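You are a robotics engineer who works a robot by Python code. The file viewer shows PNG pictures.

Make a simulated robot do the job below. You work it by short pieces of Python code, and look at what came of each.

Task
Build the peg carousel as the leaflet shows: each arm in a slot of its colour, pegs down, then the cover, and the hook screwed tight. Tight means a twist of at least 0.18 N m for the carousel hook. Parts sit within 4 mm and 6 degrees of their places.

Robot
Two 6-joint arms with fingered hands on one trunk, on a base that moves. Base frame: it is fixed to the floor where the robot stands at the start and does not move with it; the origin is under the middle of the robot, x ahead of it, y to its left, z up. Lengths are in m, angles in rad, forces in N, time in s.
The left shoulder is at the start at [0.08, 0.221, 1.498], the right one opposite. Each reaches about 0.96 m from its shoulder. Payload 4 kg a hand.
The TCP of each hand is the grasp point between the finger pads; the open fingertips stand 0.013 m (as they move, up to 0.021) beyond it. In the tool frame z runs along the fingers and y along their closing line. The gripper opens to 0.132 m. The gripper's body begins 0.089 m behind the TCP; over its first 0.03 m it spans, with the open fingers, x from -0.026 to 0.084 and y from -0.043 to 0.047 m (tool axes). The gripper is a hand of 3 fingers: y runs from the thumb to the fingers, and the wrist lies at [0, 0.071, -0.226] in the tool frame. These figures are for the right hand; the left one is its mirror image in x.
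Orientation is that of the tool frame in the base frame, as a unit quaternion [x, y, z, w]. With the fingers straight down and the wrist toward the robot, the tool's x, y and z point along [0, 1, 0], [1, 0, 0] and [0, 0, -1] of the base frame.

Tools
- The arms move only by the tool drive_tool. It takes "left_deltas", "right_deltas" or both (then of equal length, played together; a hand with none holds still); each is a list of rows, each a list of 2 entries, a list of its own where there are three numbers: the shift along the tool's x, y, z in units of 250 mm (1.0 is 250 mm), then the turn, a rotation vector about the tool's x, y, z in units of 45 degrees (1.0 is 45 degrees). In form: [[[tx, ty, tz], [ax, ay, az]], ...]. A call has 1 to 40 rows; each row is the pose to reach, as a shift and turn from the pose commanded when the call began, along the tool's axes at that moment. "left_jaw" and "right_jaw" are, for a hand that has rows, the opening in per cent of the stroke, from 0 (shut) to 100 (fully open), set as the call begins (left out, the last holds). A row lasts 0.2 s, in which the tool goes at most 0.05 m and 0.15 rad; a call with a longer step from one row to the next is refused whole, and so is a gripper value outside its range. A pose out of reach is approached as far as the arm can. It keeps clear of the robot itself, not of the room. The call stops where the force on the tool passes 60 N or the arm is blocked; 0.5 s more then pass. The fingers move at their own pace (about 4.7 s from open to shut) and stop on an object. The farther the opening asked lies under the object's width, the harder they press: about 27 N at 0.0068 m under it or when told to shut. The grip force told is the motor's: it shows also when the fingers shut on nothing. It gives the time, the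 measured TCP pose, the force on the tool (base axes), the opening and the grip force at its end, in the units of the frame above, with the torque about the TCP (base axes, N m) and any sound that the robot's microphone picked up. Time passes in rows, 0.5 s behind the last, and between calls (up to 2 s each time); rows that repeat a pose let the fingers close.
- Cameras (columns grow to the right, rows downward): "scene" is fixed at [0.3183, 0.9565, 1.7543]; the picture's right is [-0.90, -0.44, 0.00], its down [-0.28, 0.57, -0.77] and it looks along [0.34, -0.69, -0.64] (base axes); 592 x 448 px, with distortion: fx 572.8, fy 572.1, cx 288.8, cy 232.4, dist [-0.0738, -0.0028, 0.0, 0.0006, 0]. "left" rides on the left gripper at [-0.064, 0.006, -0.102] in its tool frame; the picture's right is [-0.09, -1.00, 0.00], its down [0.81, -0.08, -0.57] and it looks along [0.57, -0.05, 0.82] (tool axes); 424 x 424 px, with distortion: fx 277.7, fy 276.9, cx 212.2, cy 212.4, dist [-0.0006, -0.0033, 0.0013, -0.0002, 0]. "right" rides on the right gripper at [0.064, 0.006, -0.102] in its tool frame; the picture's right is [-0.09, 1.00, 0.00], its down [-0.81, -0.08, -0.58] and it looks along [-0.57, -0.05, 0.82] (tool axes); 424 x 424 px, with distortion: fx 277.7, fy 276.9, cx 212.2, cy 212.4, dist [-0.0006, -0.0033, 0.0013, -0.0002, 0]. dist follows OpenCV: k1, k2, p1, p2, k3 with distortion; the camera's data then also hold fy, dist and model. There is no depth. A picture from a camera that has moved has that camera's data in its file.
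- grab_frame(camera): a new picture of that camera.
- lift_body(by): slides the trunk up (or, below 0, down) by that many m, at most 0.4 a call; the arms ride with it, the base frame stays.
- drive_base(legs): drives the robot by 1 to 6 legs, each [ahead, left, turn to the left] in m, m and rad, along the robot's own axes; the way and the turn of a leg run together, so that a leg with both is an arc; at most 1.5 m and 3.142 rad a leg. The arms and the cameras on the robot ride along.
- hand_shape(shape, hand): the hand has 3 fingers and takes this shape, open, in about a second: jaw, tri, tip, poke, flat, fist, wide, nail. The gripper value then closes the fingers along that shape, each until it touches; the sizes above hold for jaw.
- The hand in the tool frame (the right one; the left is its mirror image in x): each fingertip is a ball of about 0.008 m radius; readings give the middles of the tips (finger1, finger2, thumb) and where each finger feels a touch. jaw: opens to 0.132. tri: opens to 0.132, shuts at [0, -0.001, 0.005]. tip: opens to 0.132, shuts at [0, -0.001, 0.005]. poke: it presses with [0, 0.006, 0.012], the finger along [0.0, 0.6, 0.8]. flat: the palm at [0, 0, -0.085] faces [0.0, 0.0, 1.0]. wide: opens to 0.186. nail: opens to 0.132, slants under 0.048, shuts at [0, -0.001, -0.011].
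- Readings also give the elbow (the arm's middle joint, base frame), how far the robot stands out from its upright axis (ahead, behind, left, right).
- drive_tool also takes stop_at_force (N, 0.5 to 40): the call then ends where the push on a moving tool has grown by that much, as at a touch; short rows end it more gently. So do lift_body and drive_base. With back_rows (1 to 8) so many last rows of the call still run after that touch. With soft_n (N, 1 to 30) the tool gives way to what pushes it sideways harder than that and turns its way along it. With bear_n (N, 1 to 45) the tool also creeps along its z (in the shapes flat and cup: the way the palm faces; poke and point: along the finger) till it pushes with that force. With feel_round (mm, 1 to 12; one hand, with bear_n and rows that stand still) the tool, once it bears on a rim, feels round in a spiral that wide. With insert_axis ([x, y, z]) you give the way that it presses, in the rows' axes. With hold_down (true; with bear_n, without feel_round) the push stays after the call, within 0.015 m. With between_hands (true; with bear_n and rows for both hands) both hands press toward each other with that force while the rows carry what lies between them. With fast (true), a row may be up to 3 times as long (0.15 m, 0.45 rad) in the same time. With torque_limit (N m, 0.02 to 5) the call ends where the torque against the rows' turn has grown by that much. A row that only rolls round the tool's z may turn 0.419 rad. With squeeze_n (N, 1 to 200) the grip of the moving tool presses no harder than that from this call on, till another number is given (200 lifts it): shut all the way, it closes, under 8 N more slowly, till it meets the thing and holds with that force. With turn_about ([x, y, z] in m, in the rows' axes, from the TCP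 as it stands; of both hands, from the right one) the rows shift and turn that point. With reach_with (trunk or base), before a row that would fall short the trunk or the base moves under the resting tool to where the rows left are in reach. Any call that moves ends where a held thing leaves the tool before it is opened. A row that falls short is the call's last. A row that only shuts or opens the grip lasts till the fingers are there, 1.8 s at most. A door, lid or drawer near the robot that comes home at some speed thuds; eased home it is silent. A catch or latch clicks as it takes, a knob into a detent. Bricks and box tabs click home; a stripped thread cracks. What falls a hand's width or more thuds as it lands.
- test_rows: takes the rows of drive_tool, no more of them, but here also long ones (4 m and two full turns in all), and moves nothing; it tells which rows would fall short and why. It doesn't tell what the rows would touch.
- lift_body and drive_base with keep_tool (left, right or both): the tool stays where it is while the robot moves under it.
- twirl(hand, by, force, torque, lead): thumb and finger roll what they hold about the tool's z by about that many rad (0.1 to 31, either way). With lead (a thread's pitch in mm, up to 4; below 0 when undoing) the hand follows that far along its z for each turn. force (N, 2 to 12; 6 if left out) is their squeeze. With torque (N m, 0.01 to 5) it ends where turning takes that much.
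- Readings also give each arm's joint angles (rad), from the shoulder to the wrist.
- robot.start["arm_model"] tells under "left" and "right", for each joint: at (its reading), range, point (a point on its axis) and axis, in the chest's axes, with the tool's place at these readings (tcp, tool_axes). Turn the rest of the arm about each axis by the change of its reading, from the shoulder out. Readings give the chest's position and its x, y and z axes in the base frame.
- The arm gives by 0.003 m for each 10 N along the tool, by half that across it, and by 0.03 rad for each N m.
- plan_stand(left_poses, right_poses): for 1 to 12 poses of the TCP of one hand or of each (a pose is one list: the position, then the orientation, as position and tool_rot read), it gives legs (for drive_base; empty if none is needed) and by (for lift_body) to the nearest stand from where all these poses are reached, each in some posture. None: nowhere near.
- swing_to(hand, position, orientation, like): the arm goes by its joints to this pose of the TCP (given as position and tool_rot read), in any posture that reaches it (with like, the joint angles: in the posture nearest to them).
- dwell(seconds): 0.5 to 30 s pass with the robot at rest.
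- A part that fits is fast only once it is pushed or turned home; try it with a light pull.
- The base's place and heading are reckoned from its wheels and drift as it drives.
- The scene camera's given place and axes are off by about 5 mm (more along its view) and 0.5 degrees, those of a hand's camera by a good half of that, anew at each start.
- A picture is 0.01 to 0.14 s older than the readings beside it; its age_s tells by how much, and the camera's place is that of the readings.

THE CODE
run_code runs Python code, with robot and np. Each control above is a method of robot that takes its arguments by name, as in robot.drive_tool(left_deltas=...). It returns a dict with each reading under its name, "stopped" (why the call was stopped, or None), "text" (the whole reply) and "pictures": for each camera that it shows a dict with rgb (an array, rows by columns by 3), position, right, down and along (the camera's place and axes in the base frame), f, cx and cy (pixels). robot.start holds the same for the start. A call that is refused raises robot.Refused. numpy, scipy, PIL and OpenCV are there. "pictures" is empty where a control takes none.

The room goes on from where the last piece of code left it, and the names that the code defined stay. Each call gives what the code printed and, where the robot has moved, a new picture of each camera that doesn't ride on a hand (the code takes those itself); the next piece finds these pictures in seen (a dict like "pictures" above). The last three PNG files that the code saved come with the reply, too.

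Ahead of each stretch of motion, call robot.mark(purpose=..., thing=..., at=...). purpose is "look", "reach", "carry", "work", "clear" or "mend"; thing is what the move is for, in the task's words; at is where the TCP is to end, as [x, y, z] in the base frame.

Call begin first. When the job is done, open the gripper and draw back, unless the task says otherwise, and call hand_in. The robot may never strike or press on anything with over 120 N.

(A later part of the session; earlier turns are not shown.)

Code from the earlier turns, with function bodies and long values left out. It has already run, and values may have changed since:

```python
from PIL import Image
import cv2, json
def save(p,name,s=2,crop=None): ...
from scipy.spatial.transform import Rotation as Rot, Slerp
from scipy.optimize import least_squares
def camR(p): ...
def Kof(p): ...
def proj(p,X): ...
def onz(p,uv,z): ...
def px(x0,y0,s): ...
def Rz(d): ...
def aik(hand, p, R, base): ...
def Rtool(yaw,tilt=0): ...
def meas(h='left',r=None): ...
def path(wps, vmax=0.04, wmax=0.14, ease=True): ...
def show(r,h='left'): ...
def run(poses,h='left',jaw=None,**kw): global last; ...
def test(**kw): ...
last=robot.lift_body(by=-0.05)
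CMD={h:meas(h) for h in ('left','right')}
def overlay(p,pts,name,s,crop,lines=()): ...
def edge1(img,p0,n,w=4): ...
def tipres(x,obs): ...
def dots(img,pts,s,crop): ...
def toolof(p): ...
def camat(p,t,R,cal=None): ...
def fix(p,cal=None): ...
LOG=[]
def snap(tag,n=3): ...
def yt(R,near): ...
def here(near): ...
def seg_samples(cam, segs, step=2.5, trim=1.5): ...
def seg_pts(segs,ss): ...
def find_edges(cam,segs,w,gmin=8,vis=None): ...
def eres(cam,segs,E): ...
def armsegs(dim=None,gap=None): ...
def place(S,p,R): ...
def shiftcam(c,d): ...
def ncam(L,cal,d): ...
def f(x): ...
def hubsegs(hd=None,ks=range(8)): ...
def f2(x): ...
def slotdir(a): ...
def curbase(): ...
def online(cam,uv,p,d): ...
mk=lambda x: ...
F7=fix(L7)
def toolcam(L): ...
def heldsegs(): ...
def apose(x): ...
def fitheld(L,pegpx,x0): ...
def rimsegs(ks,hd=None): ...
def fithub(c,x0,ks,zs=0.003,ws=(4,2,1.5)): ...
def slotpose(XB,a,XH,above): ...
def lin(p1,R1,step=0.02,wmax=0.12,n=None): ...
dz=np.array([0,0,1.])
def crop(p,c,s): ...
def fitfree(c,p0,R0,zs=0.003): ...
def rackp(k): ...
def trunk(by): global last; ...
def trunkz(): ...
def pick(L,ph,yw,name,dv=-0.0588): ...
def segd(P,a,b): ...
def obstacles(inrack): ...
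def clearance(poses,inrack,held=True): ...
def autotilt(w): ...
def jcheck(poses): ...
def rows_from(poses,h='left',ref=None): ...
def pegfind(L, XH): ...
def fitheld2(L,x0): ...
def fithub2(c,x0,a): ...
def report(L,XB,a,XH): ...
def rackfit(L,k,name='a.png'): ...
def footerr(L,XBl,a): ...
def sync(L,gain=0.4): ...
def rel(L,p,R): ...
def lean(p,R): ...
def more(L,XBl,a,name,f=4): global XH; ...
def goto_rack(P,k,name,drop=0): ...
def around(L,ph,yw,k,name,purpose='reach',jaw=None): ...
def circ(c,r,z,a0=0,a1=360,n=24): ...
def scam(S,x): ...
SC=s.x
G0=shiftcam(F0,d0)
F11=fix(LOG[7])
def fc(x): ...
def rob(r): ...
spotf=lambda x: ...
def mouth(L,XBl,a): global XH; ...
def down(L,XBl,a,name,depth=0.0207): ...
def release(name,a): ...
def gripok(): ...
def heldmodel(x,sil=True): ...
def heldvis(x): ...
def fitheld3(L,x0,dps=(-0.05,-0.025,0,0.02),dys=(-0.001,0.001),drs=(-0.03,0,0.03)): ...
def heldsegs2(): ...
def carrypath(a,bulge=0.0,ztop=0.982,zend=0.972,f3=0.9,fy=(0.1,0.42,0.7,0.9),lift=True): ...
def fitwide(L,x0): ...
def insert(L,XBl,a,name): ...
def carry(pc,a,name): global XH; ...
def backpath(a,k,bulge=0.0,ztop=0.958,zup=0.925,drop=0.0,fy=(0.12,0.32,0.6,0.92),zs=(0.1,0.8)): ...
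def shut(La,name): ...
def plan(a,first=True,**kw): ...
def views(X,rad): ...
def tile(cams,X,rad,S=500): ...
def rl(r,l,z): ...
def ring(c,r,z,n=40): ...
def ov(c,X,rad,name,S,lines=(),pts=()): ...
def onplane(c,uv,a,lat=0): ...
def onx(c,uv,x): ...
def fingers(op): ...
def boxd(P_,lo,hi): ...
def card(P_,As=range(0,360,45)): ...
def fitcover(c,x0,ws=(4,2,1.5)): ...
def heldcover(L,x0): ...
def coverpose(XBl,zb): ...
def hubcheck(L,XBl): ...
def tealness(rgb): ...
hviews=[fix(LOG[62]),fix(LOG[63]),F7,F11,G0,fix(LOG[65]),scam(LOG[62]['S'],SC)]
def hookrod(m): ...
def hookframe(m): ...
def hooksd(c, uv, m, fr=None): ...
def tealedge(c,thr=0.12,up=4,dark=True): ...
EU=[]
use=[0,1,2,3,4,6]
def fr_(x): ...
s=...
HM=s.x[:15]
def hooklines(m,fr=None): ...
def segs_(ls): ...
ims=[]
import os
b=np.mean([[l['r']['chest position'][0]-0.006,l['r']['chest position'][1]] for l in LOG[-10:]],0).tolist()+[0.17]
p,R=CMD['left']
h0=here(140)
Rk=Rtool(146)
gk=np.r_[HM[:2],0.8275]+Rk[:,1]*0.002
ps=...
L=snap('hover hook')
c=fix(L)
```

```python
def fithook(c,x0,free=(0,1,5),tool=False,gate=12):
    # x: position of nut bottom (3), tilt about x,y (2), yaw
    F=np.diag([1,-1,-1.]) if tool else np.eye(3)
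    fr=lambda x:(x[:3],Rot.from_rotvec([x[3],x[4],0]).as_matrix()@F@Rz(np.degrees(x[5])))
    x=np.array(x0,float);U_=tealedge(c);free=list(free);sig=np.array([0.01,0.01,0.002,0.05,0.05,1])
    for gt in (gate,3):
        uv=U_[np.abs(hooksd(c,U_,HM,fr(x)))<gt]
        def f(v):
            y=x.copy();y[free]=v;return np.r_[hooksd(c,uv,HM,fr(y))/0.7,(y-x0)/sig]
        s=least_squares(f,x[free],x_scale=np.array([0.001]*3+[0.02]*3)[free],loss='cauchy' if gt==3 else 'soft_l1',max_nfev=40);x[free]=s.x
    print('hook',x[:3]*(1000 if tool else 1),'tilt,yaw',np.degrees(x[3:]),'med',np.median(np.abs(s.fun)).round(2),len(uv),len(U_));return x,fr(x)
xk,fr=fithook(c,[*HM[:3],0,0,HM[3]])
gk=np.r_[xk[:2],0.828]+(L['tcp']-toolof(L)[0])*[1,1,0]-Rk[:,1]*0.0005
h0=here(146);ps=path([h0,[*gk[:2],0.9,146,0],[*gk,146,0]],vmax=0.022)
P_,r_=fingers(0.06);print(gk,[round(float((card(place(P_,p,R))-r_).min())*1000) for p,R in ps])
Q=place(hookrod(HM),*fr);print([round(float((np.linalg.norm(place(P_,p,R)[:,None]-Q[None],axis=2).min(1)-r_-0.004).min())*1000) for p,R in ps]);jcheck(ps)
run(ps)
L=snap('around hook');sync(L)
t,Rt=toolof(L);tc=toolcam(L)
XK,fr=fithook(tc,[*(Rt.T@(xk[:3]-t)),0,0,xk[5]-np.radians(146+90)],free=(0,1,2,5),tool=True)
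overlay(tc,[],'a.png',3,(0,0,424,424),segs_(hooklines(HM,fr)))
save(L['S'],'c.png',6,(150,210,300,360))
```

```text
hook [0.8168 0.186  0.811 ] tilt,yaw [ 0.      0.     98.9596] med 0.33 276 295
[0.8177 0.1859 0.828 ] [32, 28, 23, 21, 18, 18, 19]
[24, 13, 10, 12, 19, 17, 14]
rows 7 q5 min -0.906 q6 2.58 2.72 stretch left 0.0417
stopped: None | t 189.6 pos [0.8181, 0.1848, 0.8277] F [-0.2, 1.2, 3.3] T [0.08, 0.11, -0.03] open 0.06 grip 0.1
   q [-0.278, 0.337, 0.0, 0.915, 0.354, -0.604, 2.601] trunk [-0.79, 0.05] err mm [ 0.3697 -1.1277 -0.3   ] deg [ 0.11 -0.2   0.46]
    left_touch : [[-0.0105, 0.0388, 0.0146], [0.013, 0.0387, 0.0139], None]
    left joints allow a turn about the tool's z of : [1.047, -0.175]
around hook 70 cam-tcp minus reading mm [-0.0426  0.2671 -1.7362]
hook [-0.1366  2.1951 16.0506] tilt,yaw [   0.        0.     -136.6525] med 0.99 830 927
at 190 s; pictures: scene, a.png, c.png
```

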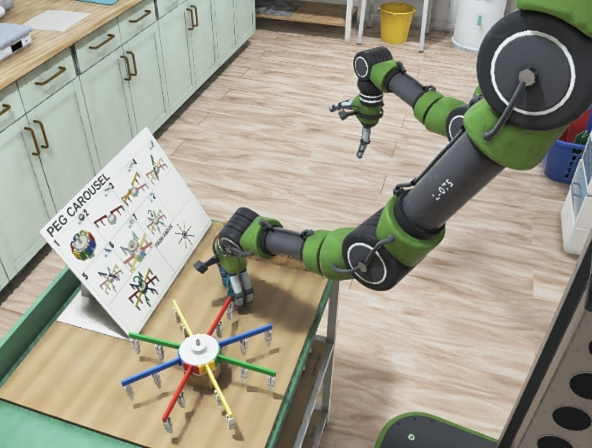

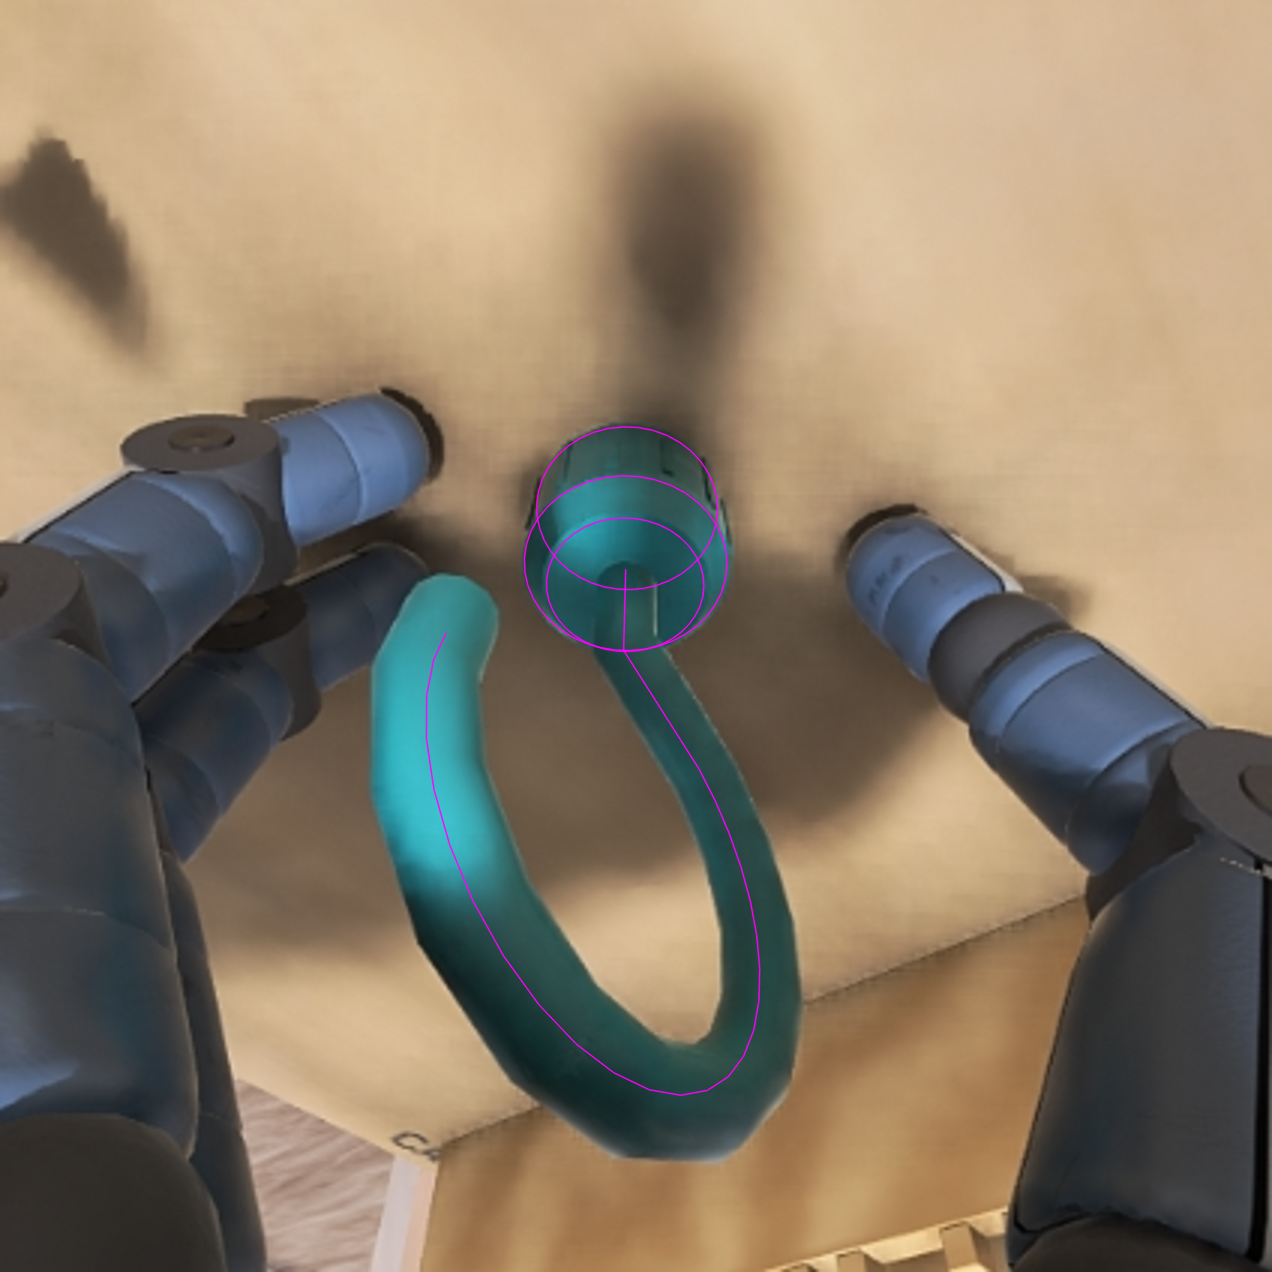

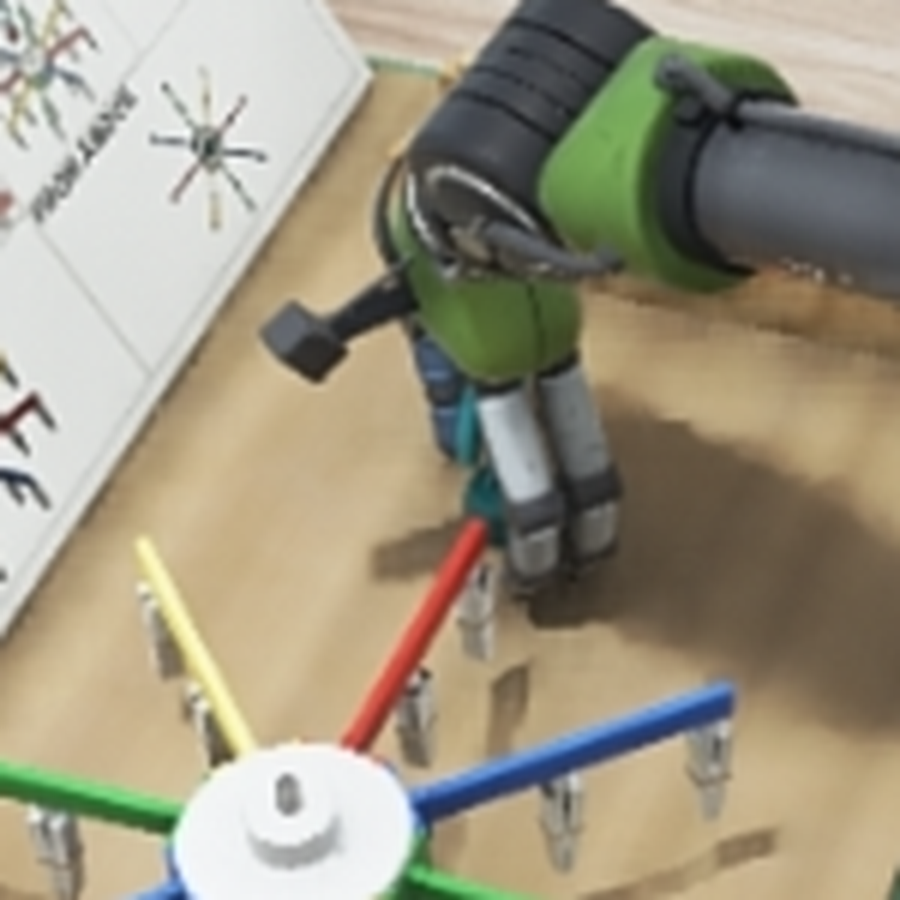

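```python
p,R=CMD['left'];p1=p+dz*0.0013+R[:,1]*0.0015
run([(p1,R)]*7,jaw=0,squeeze_n=10)
L=snap('grip hook');sync(L);print(last['left_fingertips'])
tc=toolcam(L);XK,fr=fithook(tc,XK,free=range(6),tool=True,gate=20)
overlay(tc,[],'a.png',3,(0,0,424,424),segs_(hooklines(HM,fr)))
```

```text
stopped: None | t 191.6 pos [0.8176, 0.1859, 0.8269] F [0.2, 0.3, 0.5] T [-0.04, -0.02, -0.02] open 0.0198 grip 6.0
   q [-0.276, 0.326, 0.0, 0.934, 0.353, -0.611, 2.602] trunk [-0.79, 0.05] err mm [ 1.1165 -0.465  -1.7928] deg [-0.08 -0.2   0.28]
    left_mean force : [-0.1, -0.12, 0.71]
    left_touch : [[-0.0084, 0.0131, 0.0053], [0.0065, 0.0111, 0.0063], [0.0018, -0.0163, 0.0086]]
    right_mean force : [0.12, -0.02, 0.0]
    left joints allow a turn about the tool's z of : [1.047, -0.175]
grip hook 71 cam-tcp minus reading mm [-0.9422  0.649  -0.4909]
[[-0.0126, 0.0192, 0.0045], [0.0126, 0.0158, 0.0069], [0.0, -0.0204, 0.005]]
hook [-0.1633 -0.0794 16.5334] tilt,yaw [   1.2606    0.9829 -138.6663] med 0.81 849 924
at 192 s; pictures: scene, a.png
```

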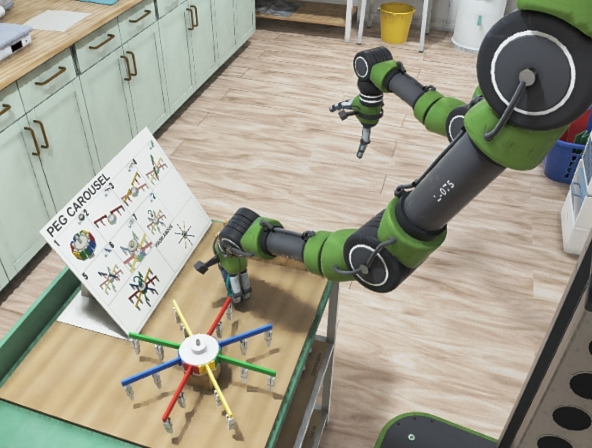

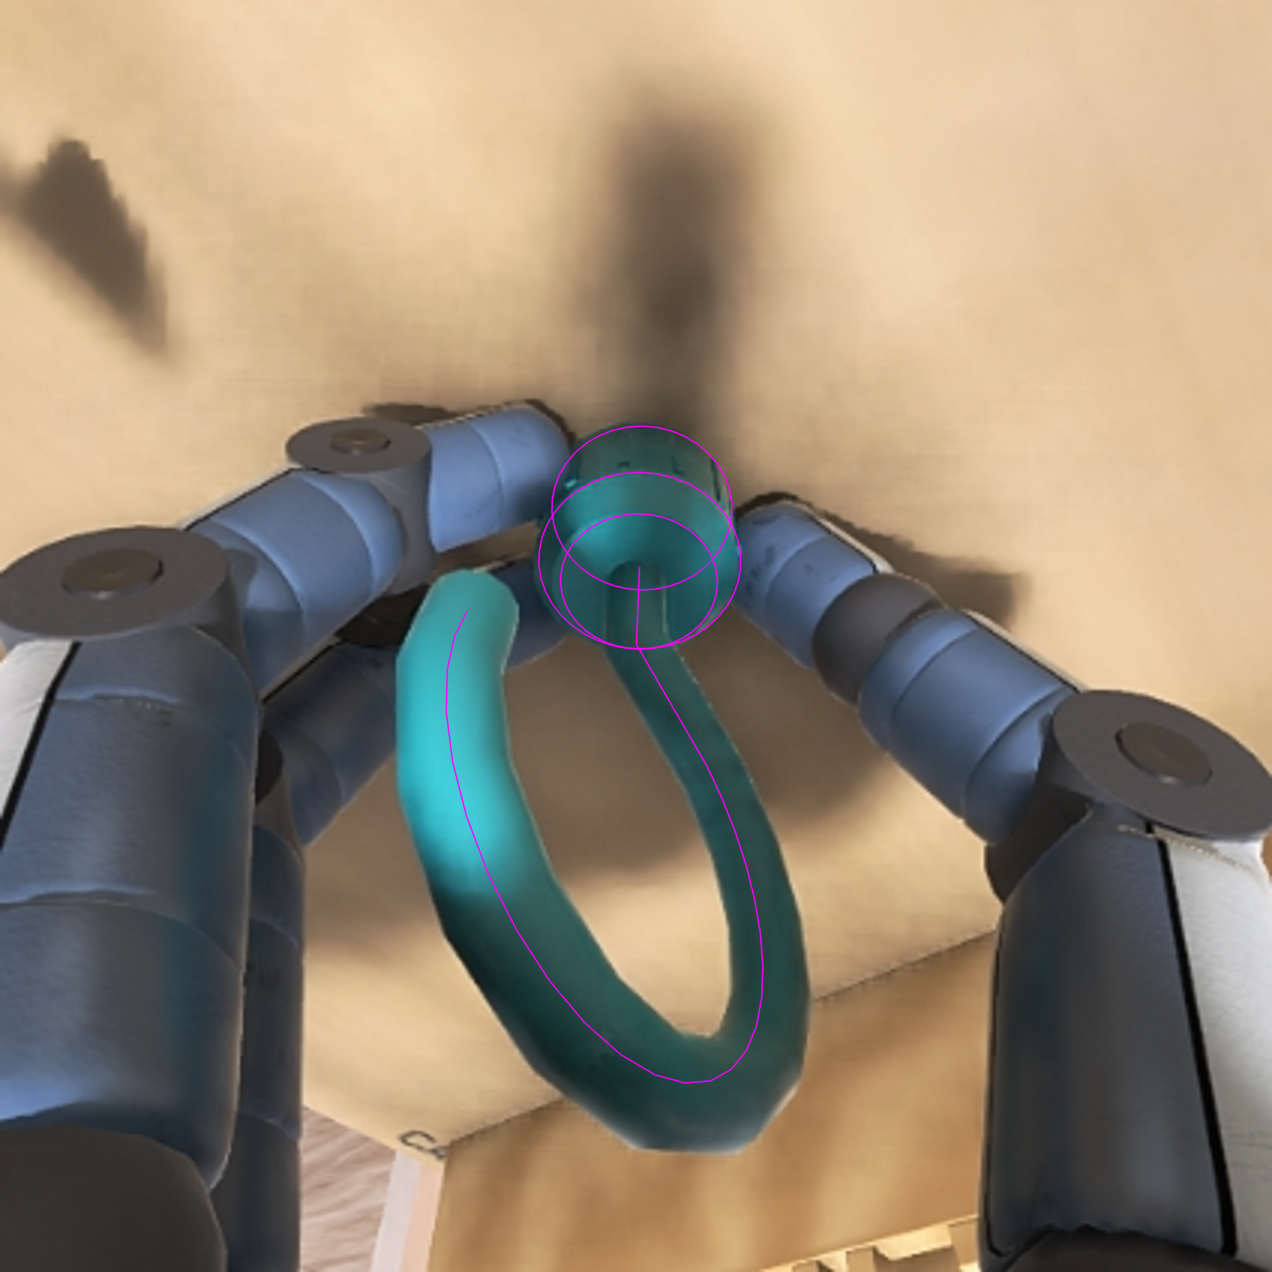

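```python
robot.mark(purpose='carry',thing='hook',at=[0.757,0.406,0.942])
trunk(0.049)
p,R=CMD['left'];b0=np.array(last['robot x, y, heading'])
last=robot.drive_base(legs=[[-0.033,0,0]]);CMD['left']=meas();CMD['right']=meas('right');show(last);print(b0,last['robot x, y, heading'],curbase())
L=snap('lifted hook');sync(L,0.5)
tc=toolcam(L);XK,fr=fithook(tc,XK,free=range(6),tool=True,gate=20)
overlay(tc,[],'a.png',3,(0,0,424,424),segs_(hooklines(HM,fr)))
h0=here(146);Rh=Rtool(170);hv=np.array([0.7575,0.406,0.953])+Rh[:,0]*0.025
ps=path([h0,[h0[0]-0.002,h0[1]+0.012,0.92,149,0],[0.772,0.27,0.952,158,0],[*hv,170,0]],vmax=0.03)
jcheck(ps);P_,r_=fingers(0.022);print([round(float((card(place(P_,p,R))-r_).min())*1000) for p,R in ps]);print(test(left_deltas=rows_from(ps)))
```

```text
stopped: None | t 192.9 pos [0.8177, 0.1865, 0.8756] F [0.5, 0.2, -0.2] T [0.01, -0.02, 0.0] open 0.0188 grip 9.6
   q [-0.276, 0.33, 0.0, 0.927, 0.354, -0.609, 2.601] trunk [-0.839, 0.001] err mm [ 0.5492  0.0956 -0.5688] deg [-0.11 -0.06  0.17]
    left_touch : [[-0.0079, 0.0127, 0.0046], [0.0077, 0.0123, 0.005], [0.0016, -0.0127, 0.0042]]
stopped: None | t 194.6 pos [0.7851, 0.1862, 0.8742] F [-0.1, 0.5, -0.8] T [0.0, 0.01, 0.03] open 0.0186 grip 9.8
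   q [-0.276, 0.332, 0.0, 0.922, 0.356, -0.607, 2.599] trunk [-0.839, 0.001] err mm [0. 0. 0.] deg [0. 0. 0.]
    left_touch : [[-0.0095, 0.0132, 0.0055], [0.0075, 0.0116, 0.0043], [0.001, -0.0122, 0.0039]]
[0.217  0.1334 0.001 ] [0.1916, 0.1298, 0.006] [0.1881, 0.1301, 0.17, 0.08709999999999996]
lifted hook 72 cam-tcp minus reading mm [-0.9962  0.1787  0.3343]
hook [ 0.162   0.6227 15.7274] tilt,yaw [   2.4312    2.6939 -139.4338] med 0.96 867 922
rows 10 q5 min -0.904 q6 2.63 2.8 stretch left 0.0511
[33, 33, 33, 40, 46, 46, 47, 46, 45, 45]
every row is in reach
at 195 s; pictures: scene, a.png
```

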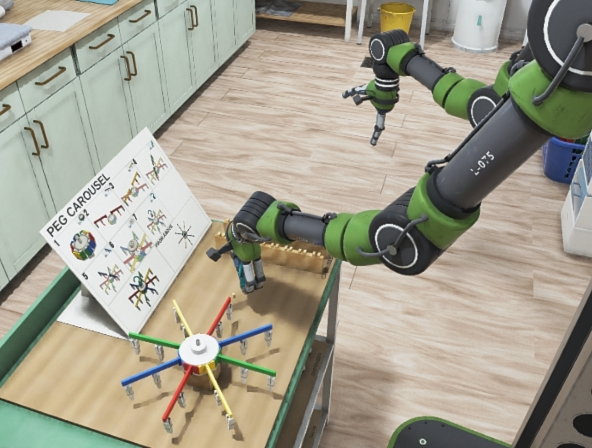

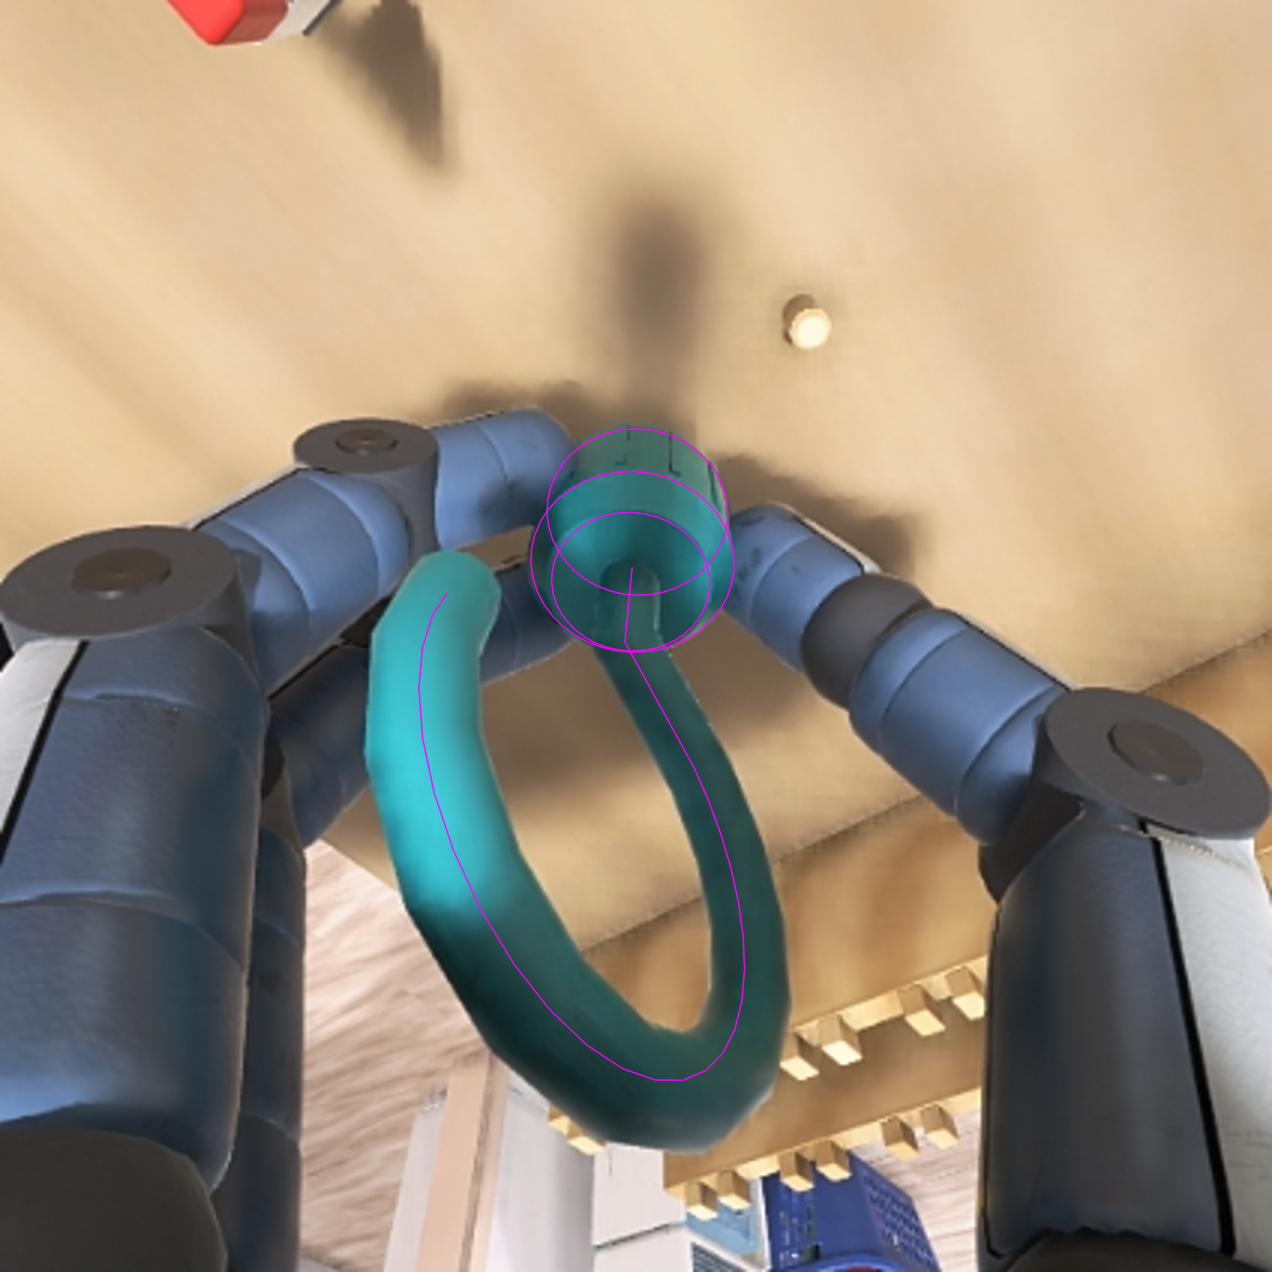

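```python
X70,_=fithook(toolcam(LOG[70]),[0,0.0022,0.016,0,0,np.radians(-136.6)],free=range(6),tool=True)
print('true up in tool',toolof(LOG[70])[1].T@dz, Rot.from_quat(LOG[70]['r']['left_tool_rot']).as_matrix().T@dz)
run(ps)
L=snap('hover hook at hub');sync(L,0.5)
tc=toolcam(L);XK,fr=fithook(tc,XK,free=range(6),tool=True,gate=8)
c=fix(L);t,Rt=toolof(L)
overlay(c,[np.r_[0.7575,0.406,0.926]],'a.png',3,(0,0,424,424),segs_([place(l,t,Rt) for l in hooklines(HM,fr)])+[ring([0.7575,0.406],0.037,0.902),ring([0.7575,0.406],0.0145,0.917)])
save(L,'b.png',7,(130,20,310,230))
save(L['S'],'c.png',6,(110,250,300,420))
```

```text
hook [-0.3711  1.5102 15.5831] tilt,yaw [   0.9168    0.9989 -137.5366] med 0.7 855 927
true up in tool [-0.0035  0.002  -1.    ] [-0.0035 -0.0019 -1.    ]
stopped: None | t 197.1 pos [0.7539, 0.3805, 0.9541] F [-0.5, -0.3, -0.6] T [-0.01, 0.03, 0.0] open 0.0186 grip 10.0
   q [0.098, 0.087, 0.0, 1.492, 0.223, -0.908, 2.787] trunk [-0.839, 0.001] err mm [ 0.7412 -0.8798  1.1   ] deg [ 0.15 -0.18 -0.14]
    left_touch : [[-0.0087, 0.013, 0.0054], [0.0083, 0.0108, 0.0043], [0.001, -0.0116, 0.0034]]
    left joints allow a turn about the tool's z of : [2.269, 0.0]
hover hook at hub 73 cam-tcp minus reading mm [-2.2359  0.5503  0.7213]
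hook [ 0.1521  0.3356 16.2454] tilt,yaw [   2.725     2.3254 -139.4854] med 0.84 831 940
at 197 s; pictures: scene, a.png, b.png, c.png
```

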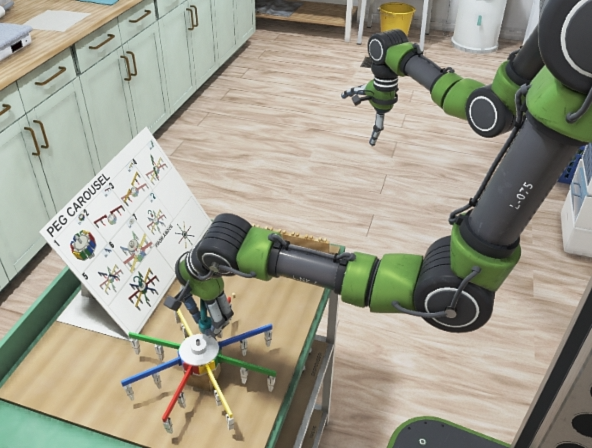

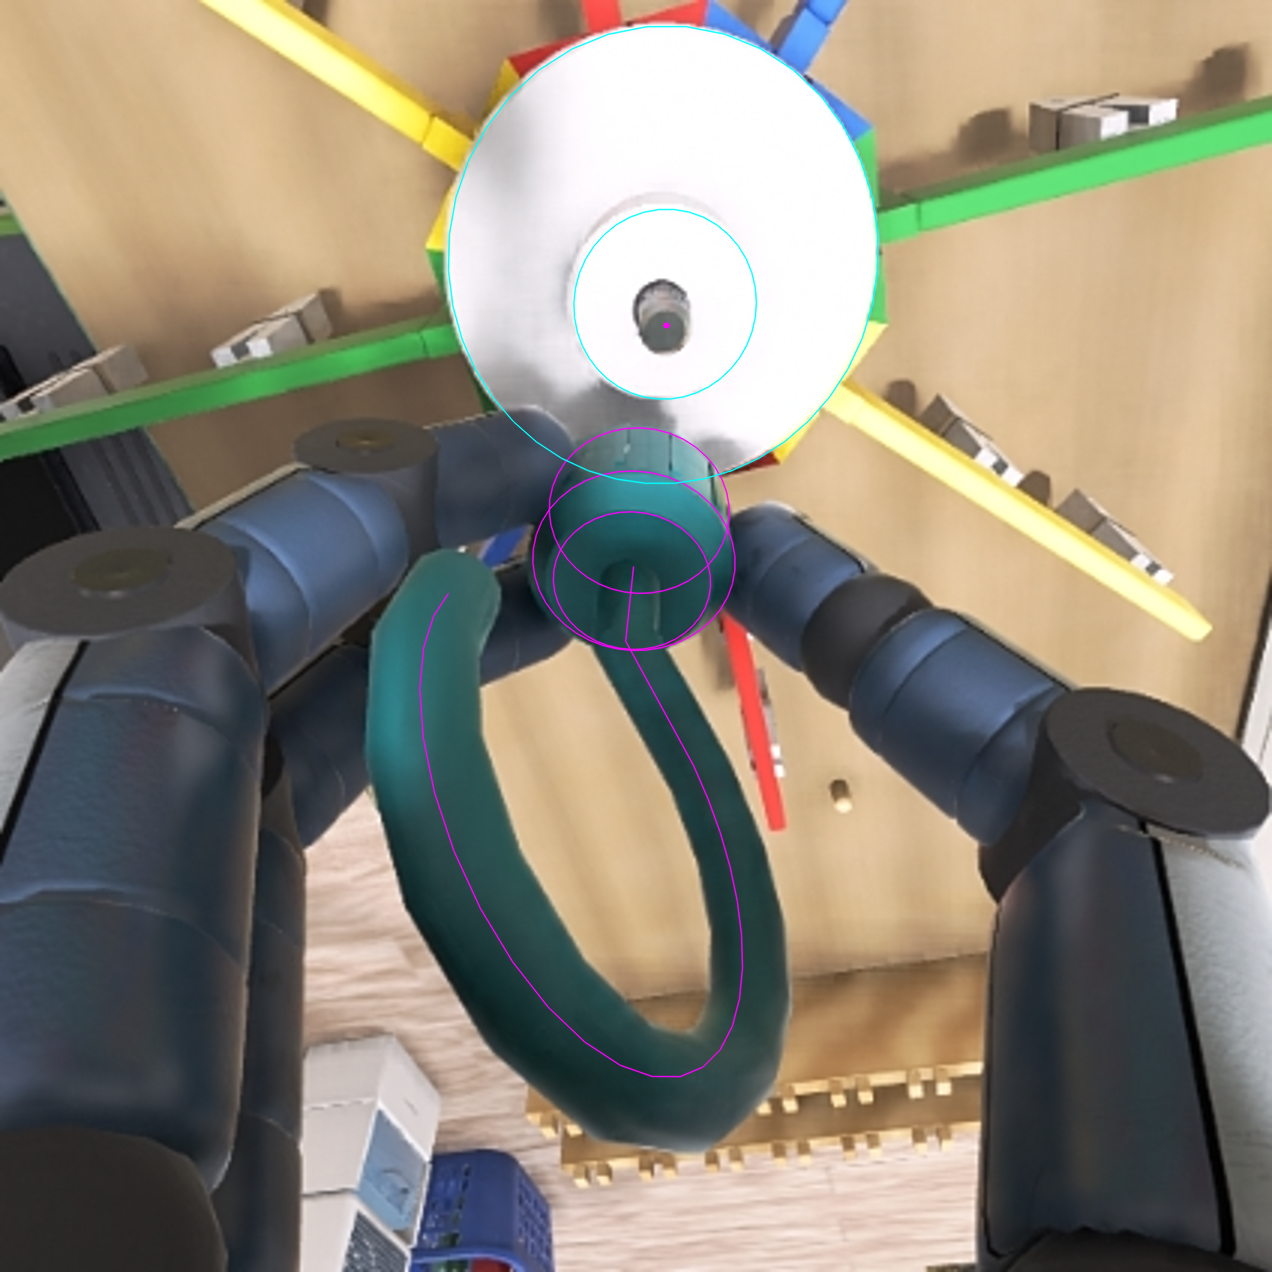

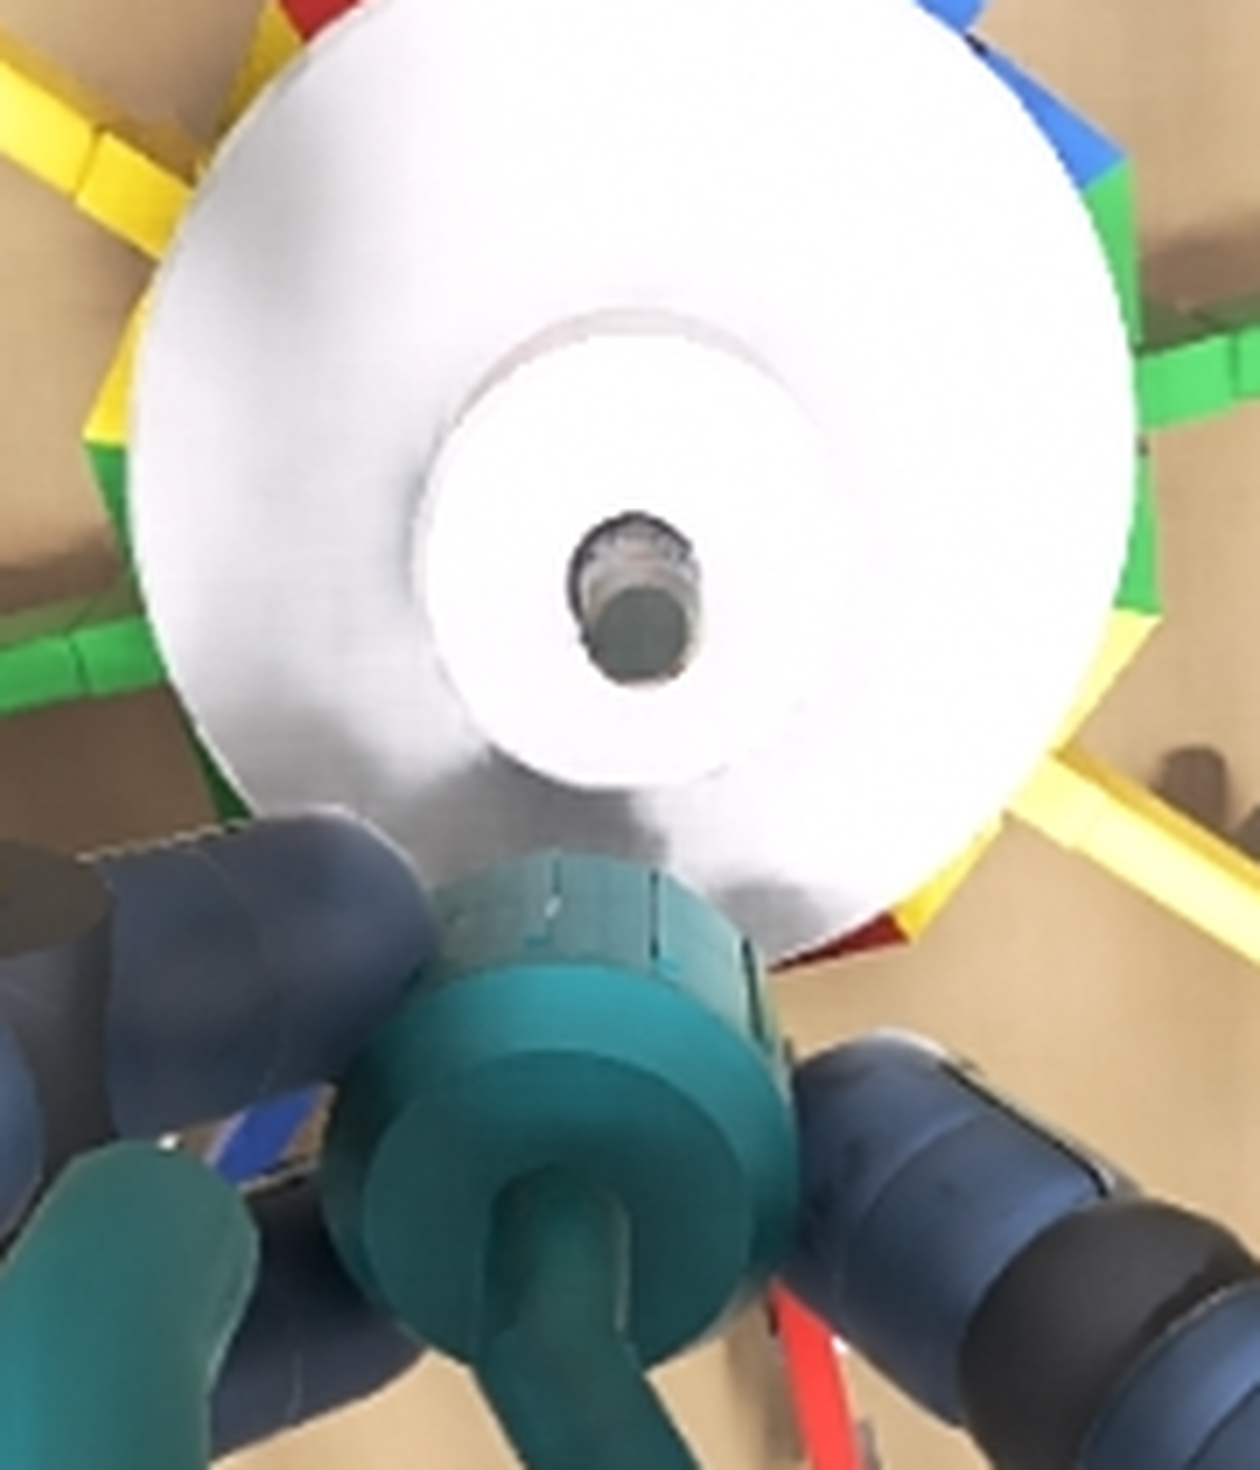

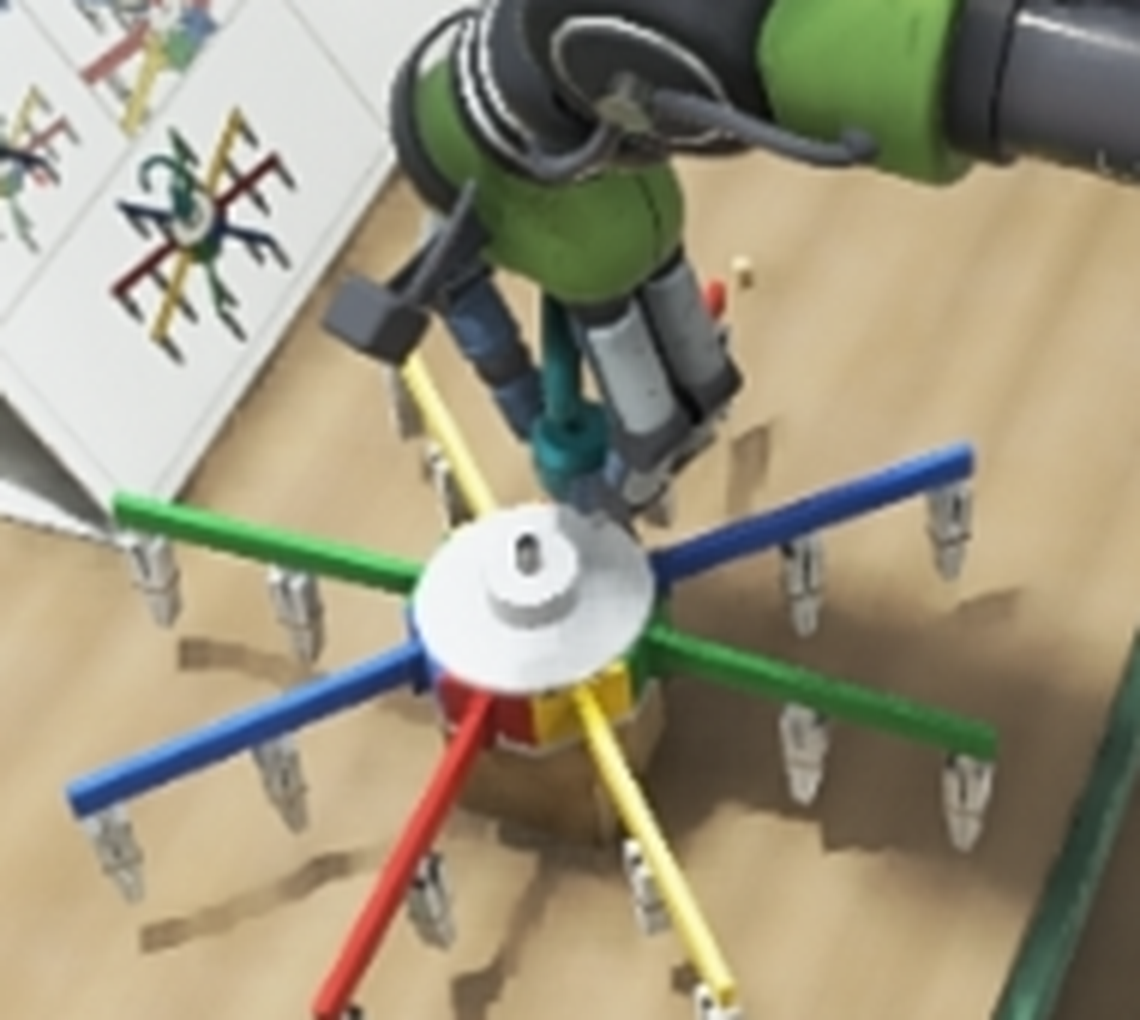

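```python
st=onz(c,px(130,20,7)(637,633),0.926);xd=fitcover(c,[0.7575,0.406,0.902]);print('stud',st)
NB=np.array([0.0003,0.0006,0.016])
Rh=Rtool(174)
g,_=rel(L,np.r_[st[:2],0.9295]-Rh@NB,Rh)
p,R=CMD['left'];run([(p+(g-p)*[f,f,f*f],Rtool(170+4*f)) for f in (0.45,0.85,1)])
L=snap('hook over stud');sync(L,0.5)
def covmodel(x): return np.concatenate([circ(x,0.037,x[2]-0.001,n=48),circ(x,0.0142,x[2],20,140,10)])
def nutcheck(L,xd,yaw):
    global XK
    tc=toolcam(L);XK,fr=fithook(tc,XK,free=range(6),tool=True,gate=12);c=fix(L);t,Rt=toolof(L)
    x=np.array(xd);a=yaw-90
    mk=lambda x:np.concatenate([circ(x,0.037,x[2],a+55,a+305,36),circ(x,0.037,x[2]-0.004,a-55,a+55,16),circ(x,0.0142,x[2],a-55,a+55,8)])
    for w in (6,3,1.5):
        E=find_edges(c,mk(x),w);s=least_squares(lambda x:np.r_[eres(c,mk(x),E)/0.4,(x[2]-xd[2])/0.002],x,x_scale=0.001,loss='cauchy' if w<6 else 'soft_l1');x=s.x
    e=t+Rt@XK[:3]-x;print('cover',x,'in tool',Rt.T@(x-t)*1000,'nut bottom vs disc top mm',e*1000)
    overlay(c,[],'a.png',3,(0,0,424,424),segs_([place(l,t,Rt) for l in hooklines(HM,fr)])+list(mk(x)))
    save(L,'b.png',7,(120,60,310,250));save(L['S'],'c.png',6,(110,250,300,420));return x,e
xd2,e=nutcheck(L,xd,174)
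```

```text
disc [0.757  0.4064 0.903 ] 0.7 141
stud [0.7569 0.4052 0.926 ]
stopped: None | t 198.3 pos [0.7598, 0.4049, 0.9449] F [0.5, -0.2, -0.4] T [0.01, 0.03, -0.01] open 0.0185 grip 10.0
   q [0.141, 0.115, 0.0, 1.431, 0.209, -0.876, 2.813] trunk [-0.839, 0.001] err mm [ 1.499  -0.2418  0.1107] deg [ 0.09  0.24 -0.08]
    left_touch : [[-0.01, 0.0129, 0.0053], [0.008, 0.0109, 0.0054], [0.0016, -0.0119, 0.0042]]
    left joints allow a turn about the tool's z of : [5.934, 0.0]
hook over stud 74 cam-tcp minus reading mm [-1.2111 -0.5052  0.5252]
hook [ 0.2303  0.2296 16.5328] tilt,yaw [   1.5388    1.8817 -139.2399] med 0.88 819 961
cover [0.7579 0.4059 0.9028] in tool [-1.495   0.6137 42.6618] nut bottom vs disc top mm [ 0.3595 -1.7486 26.1278]
at 198 s; pictures: scene, a.png, b.png, c.png
```

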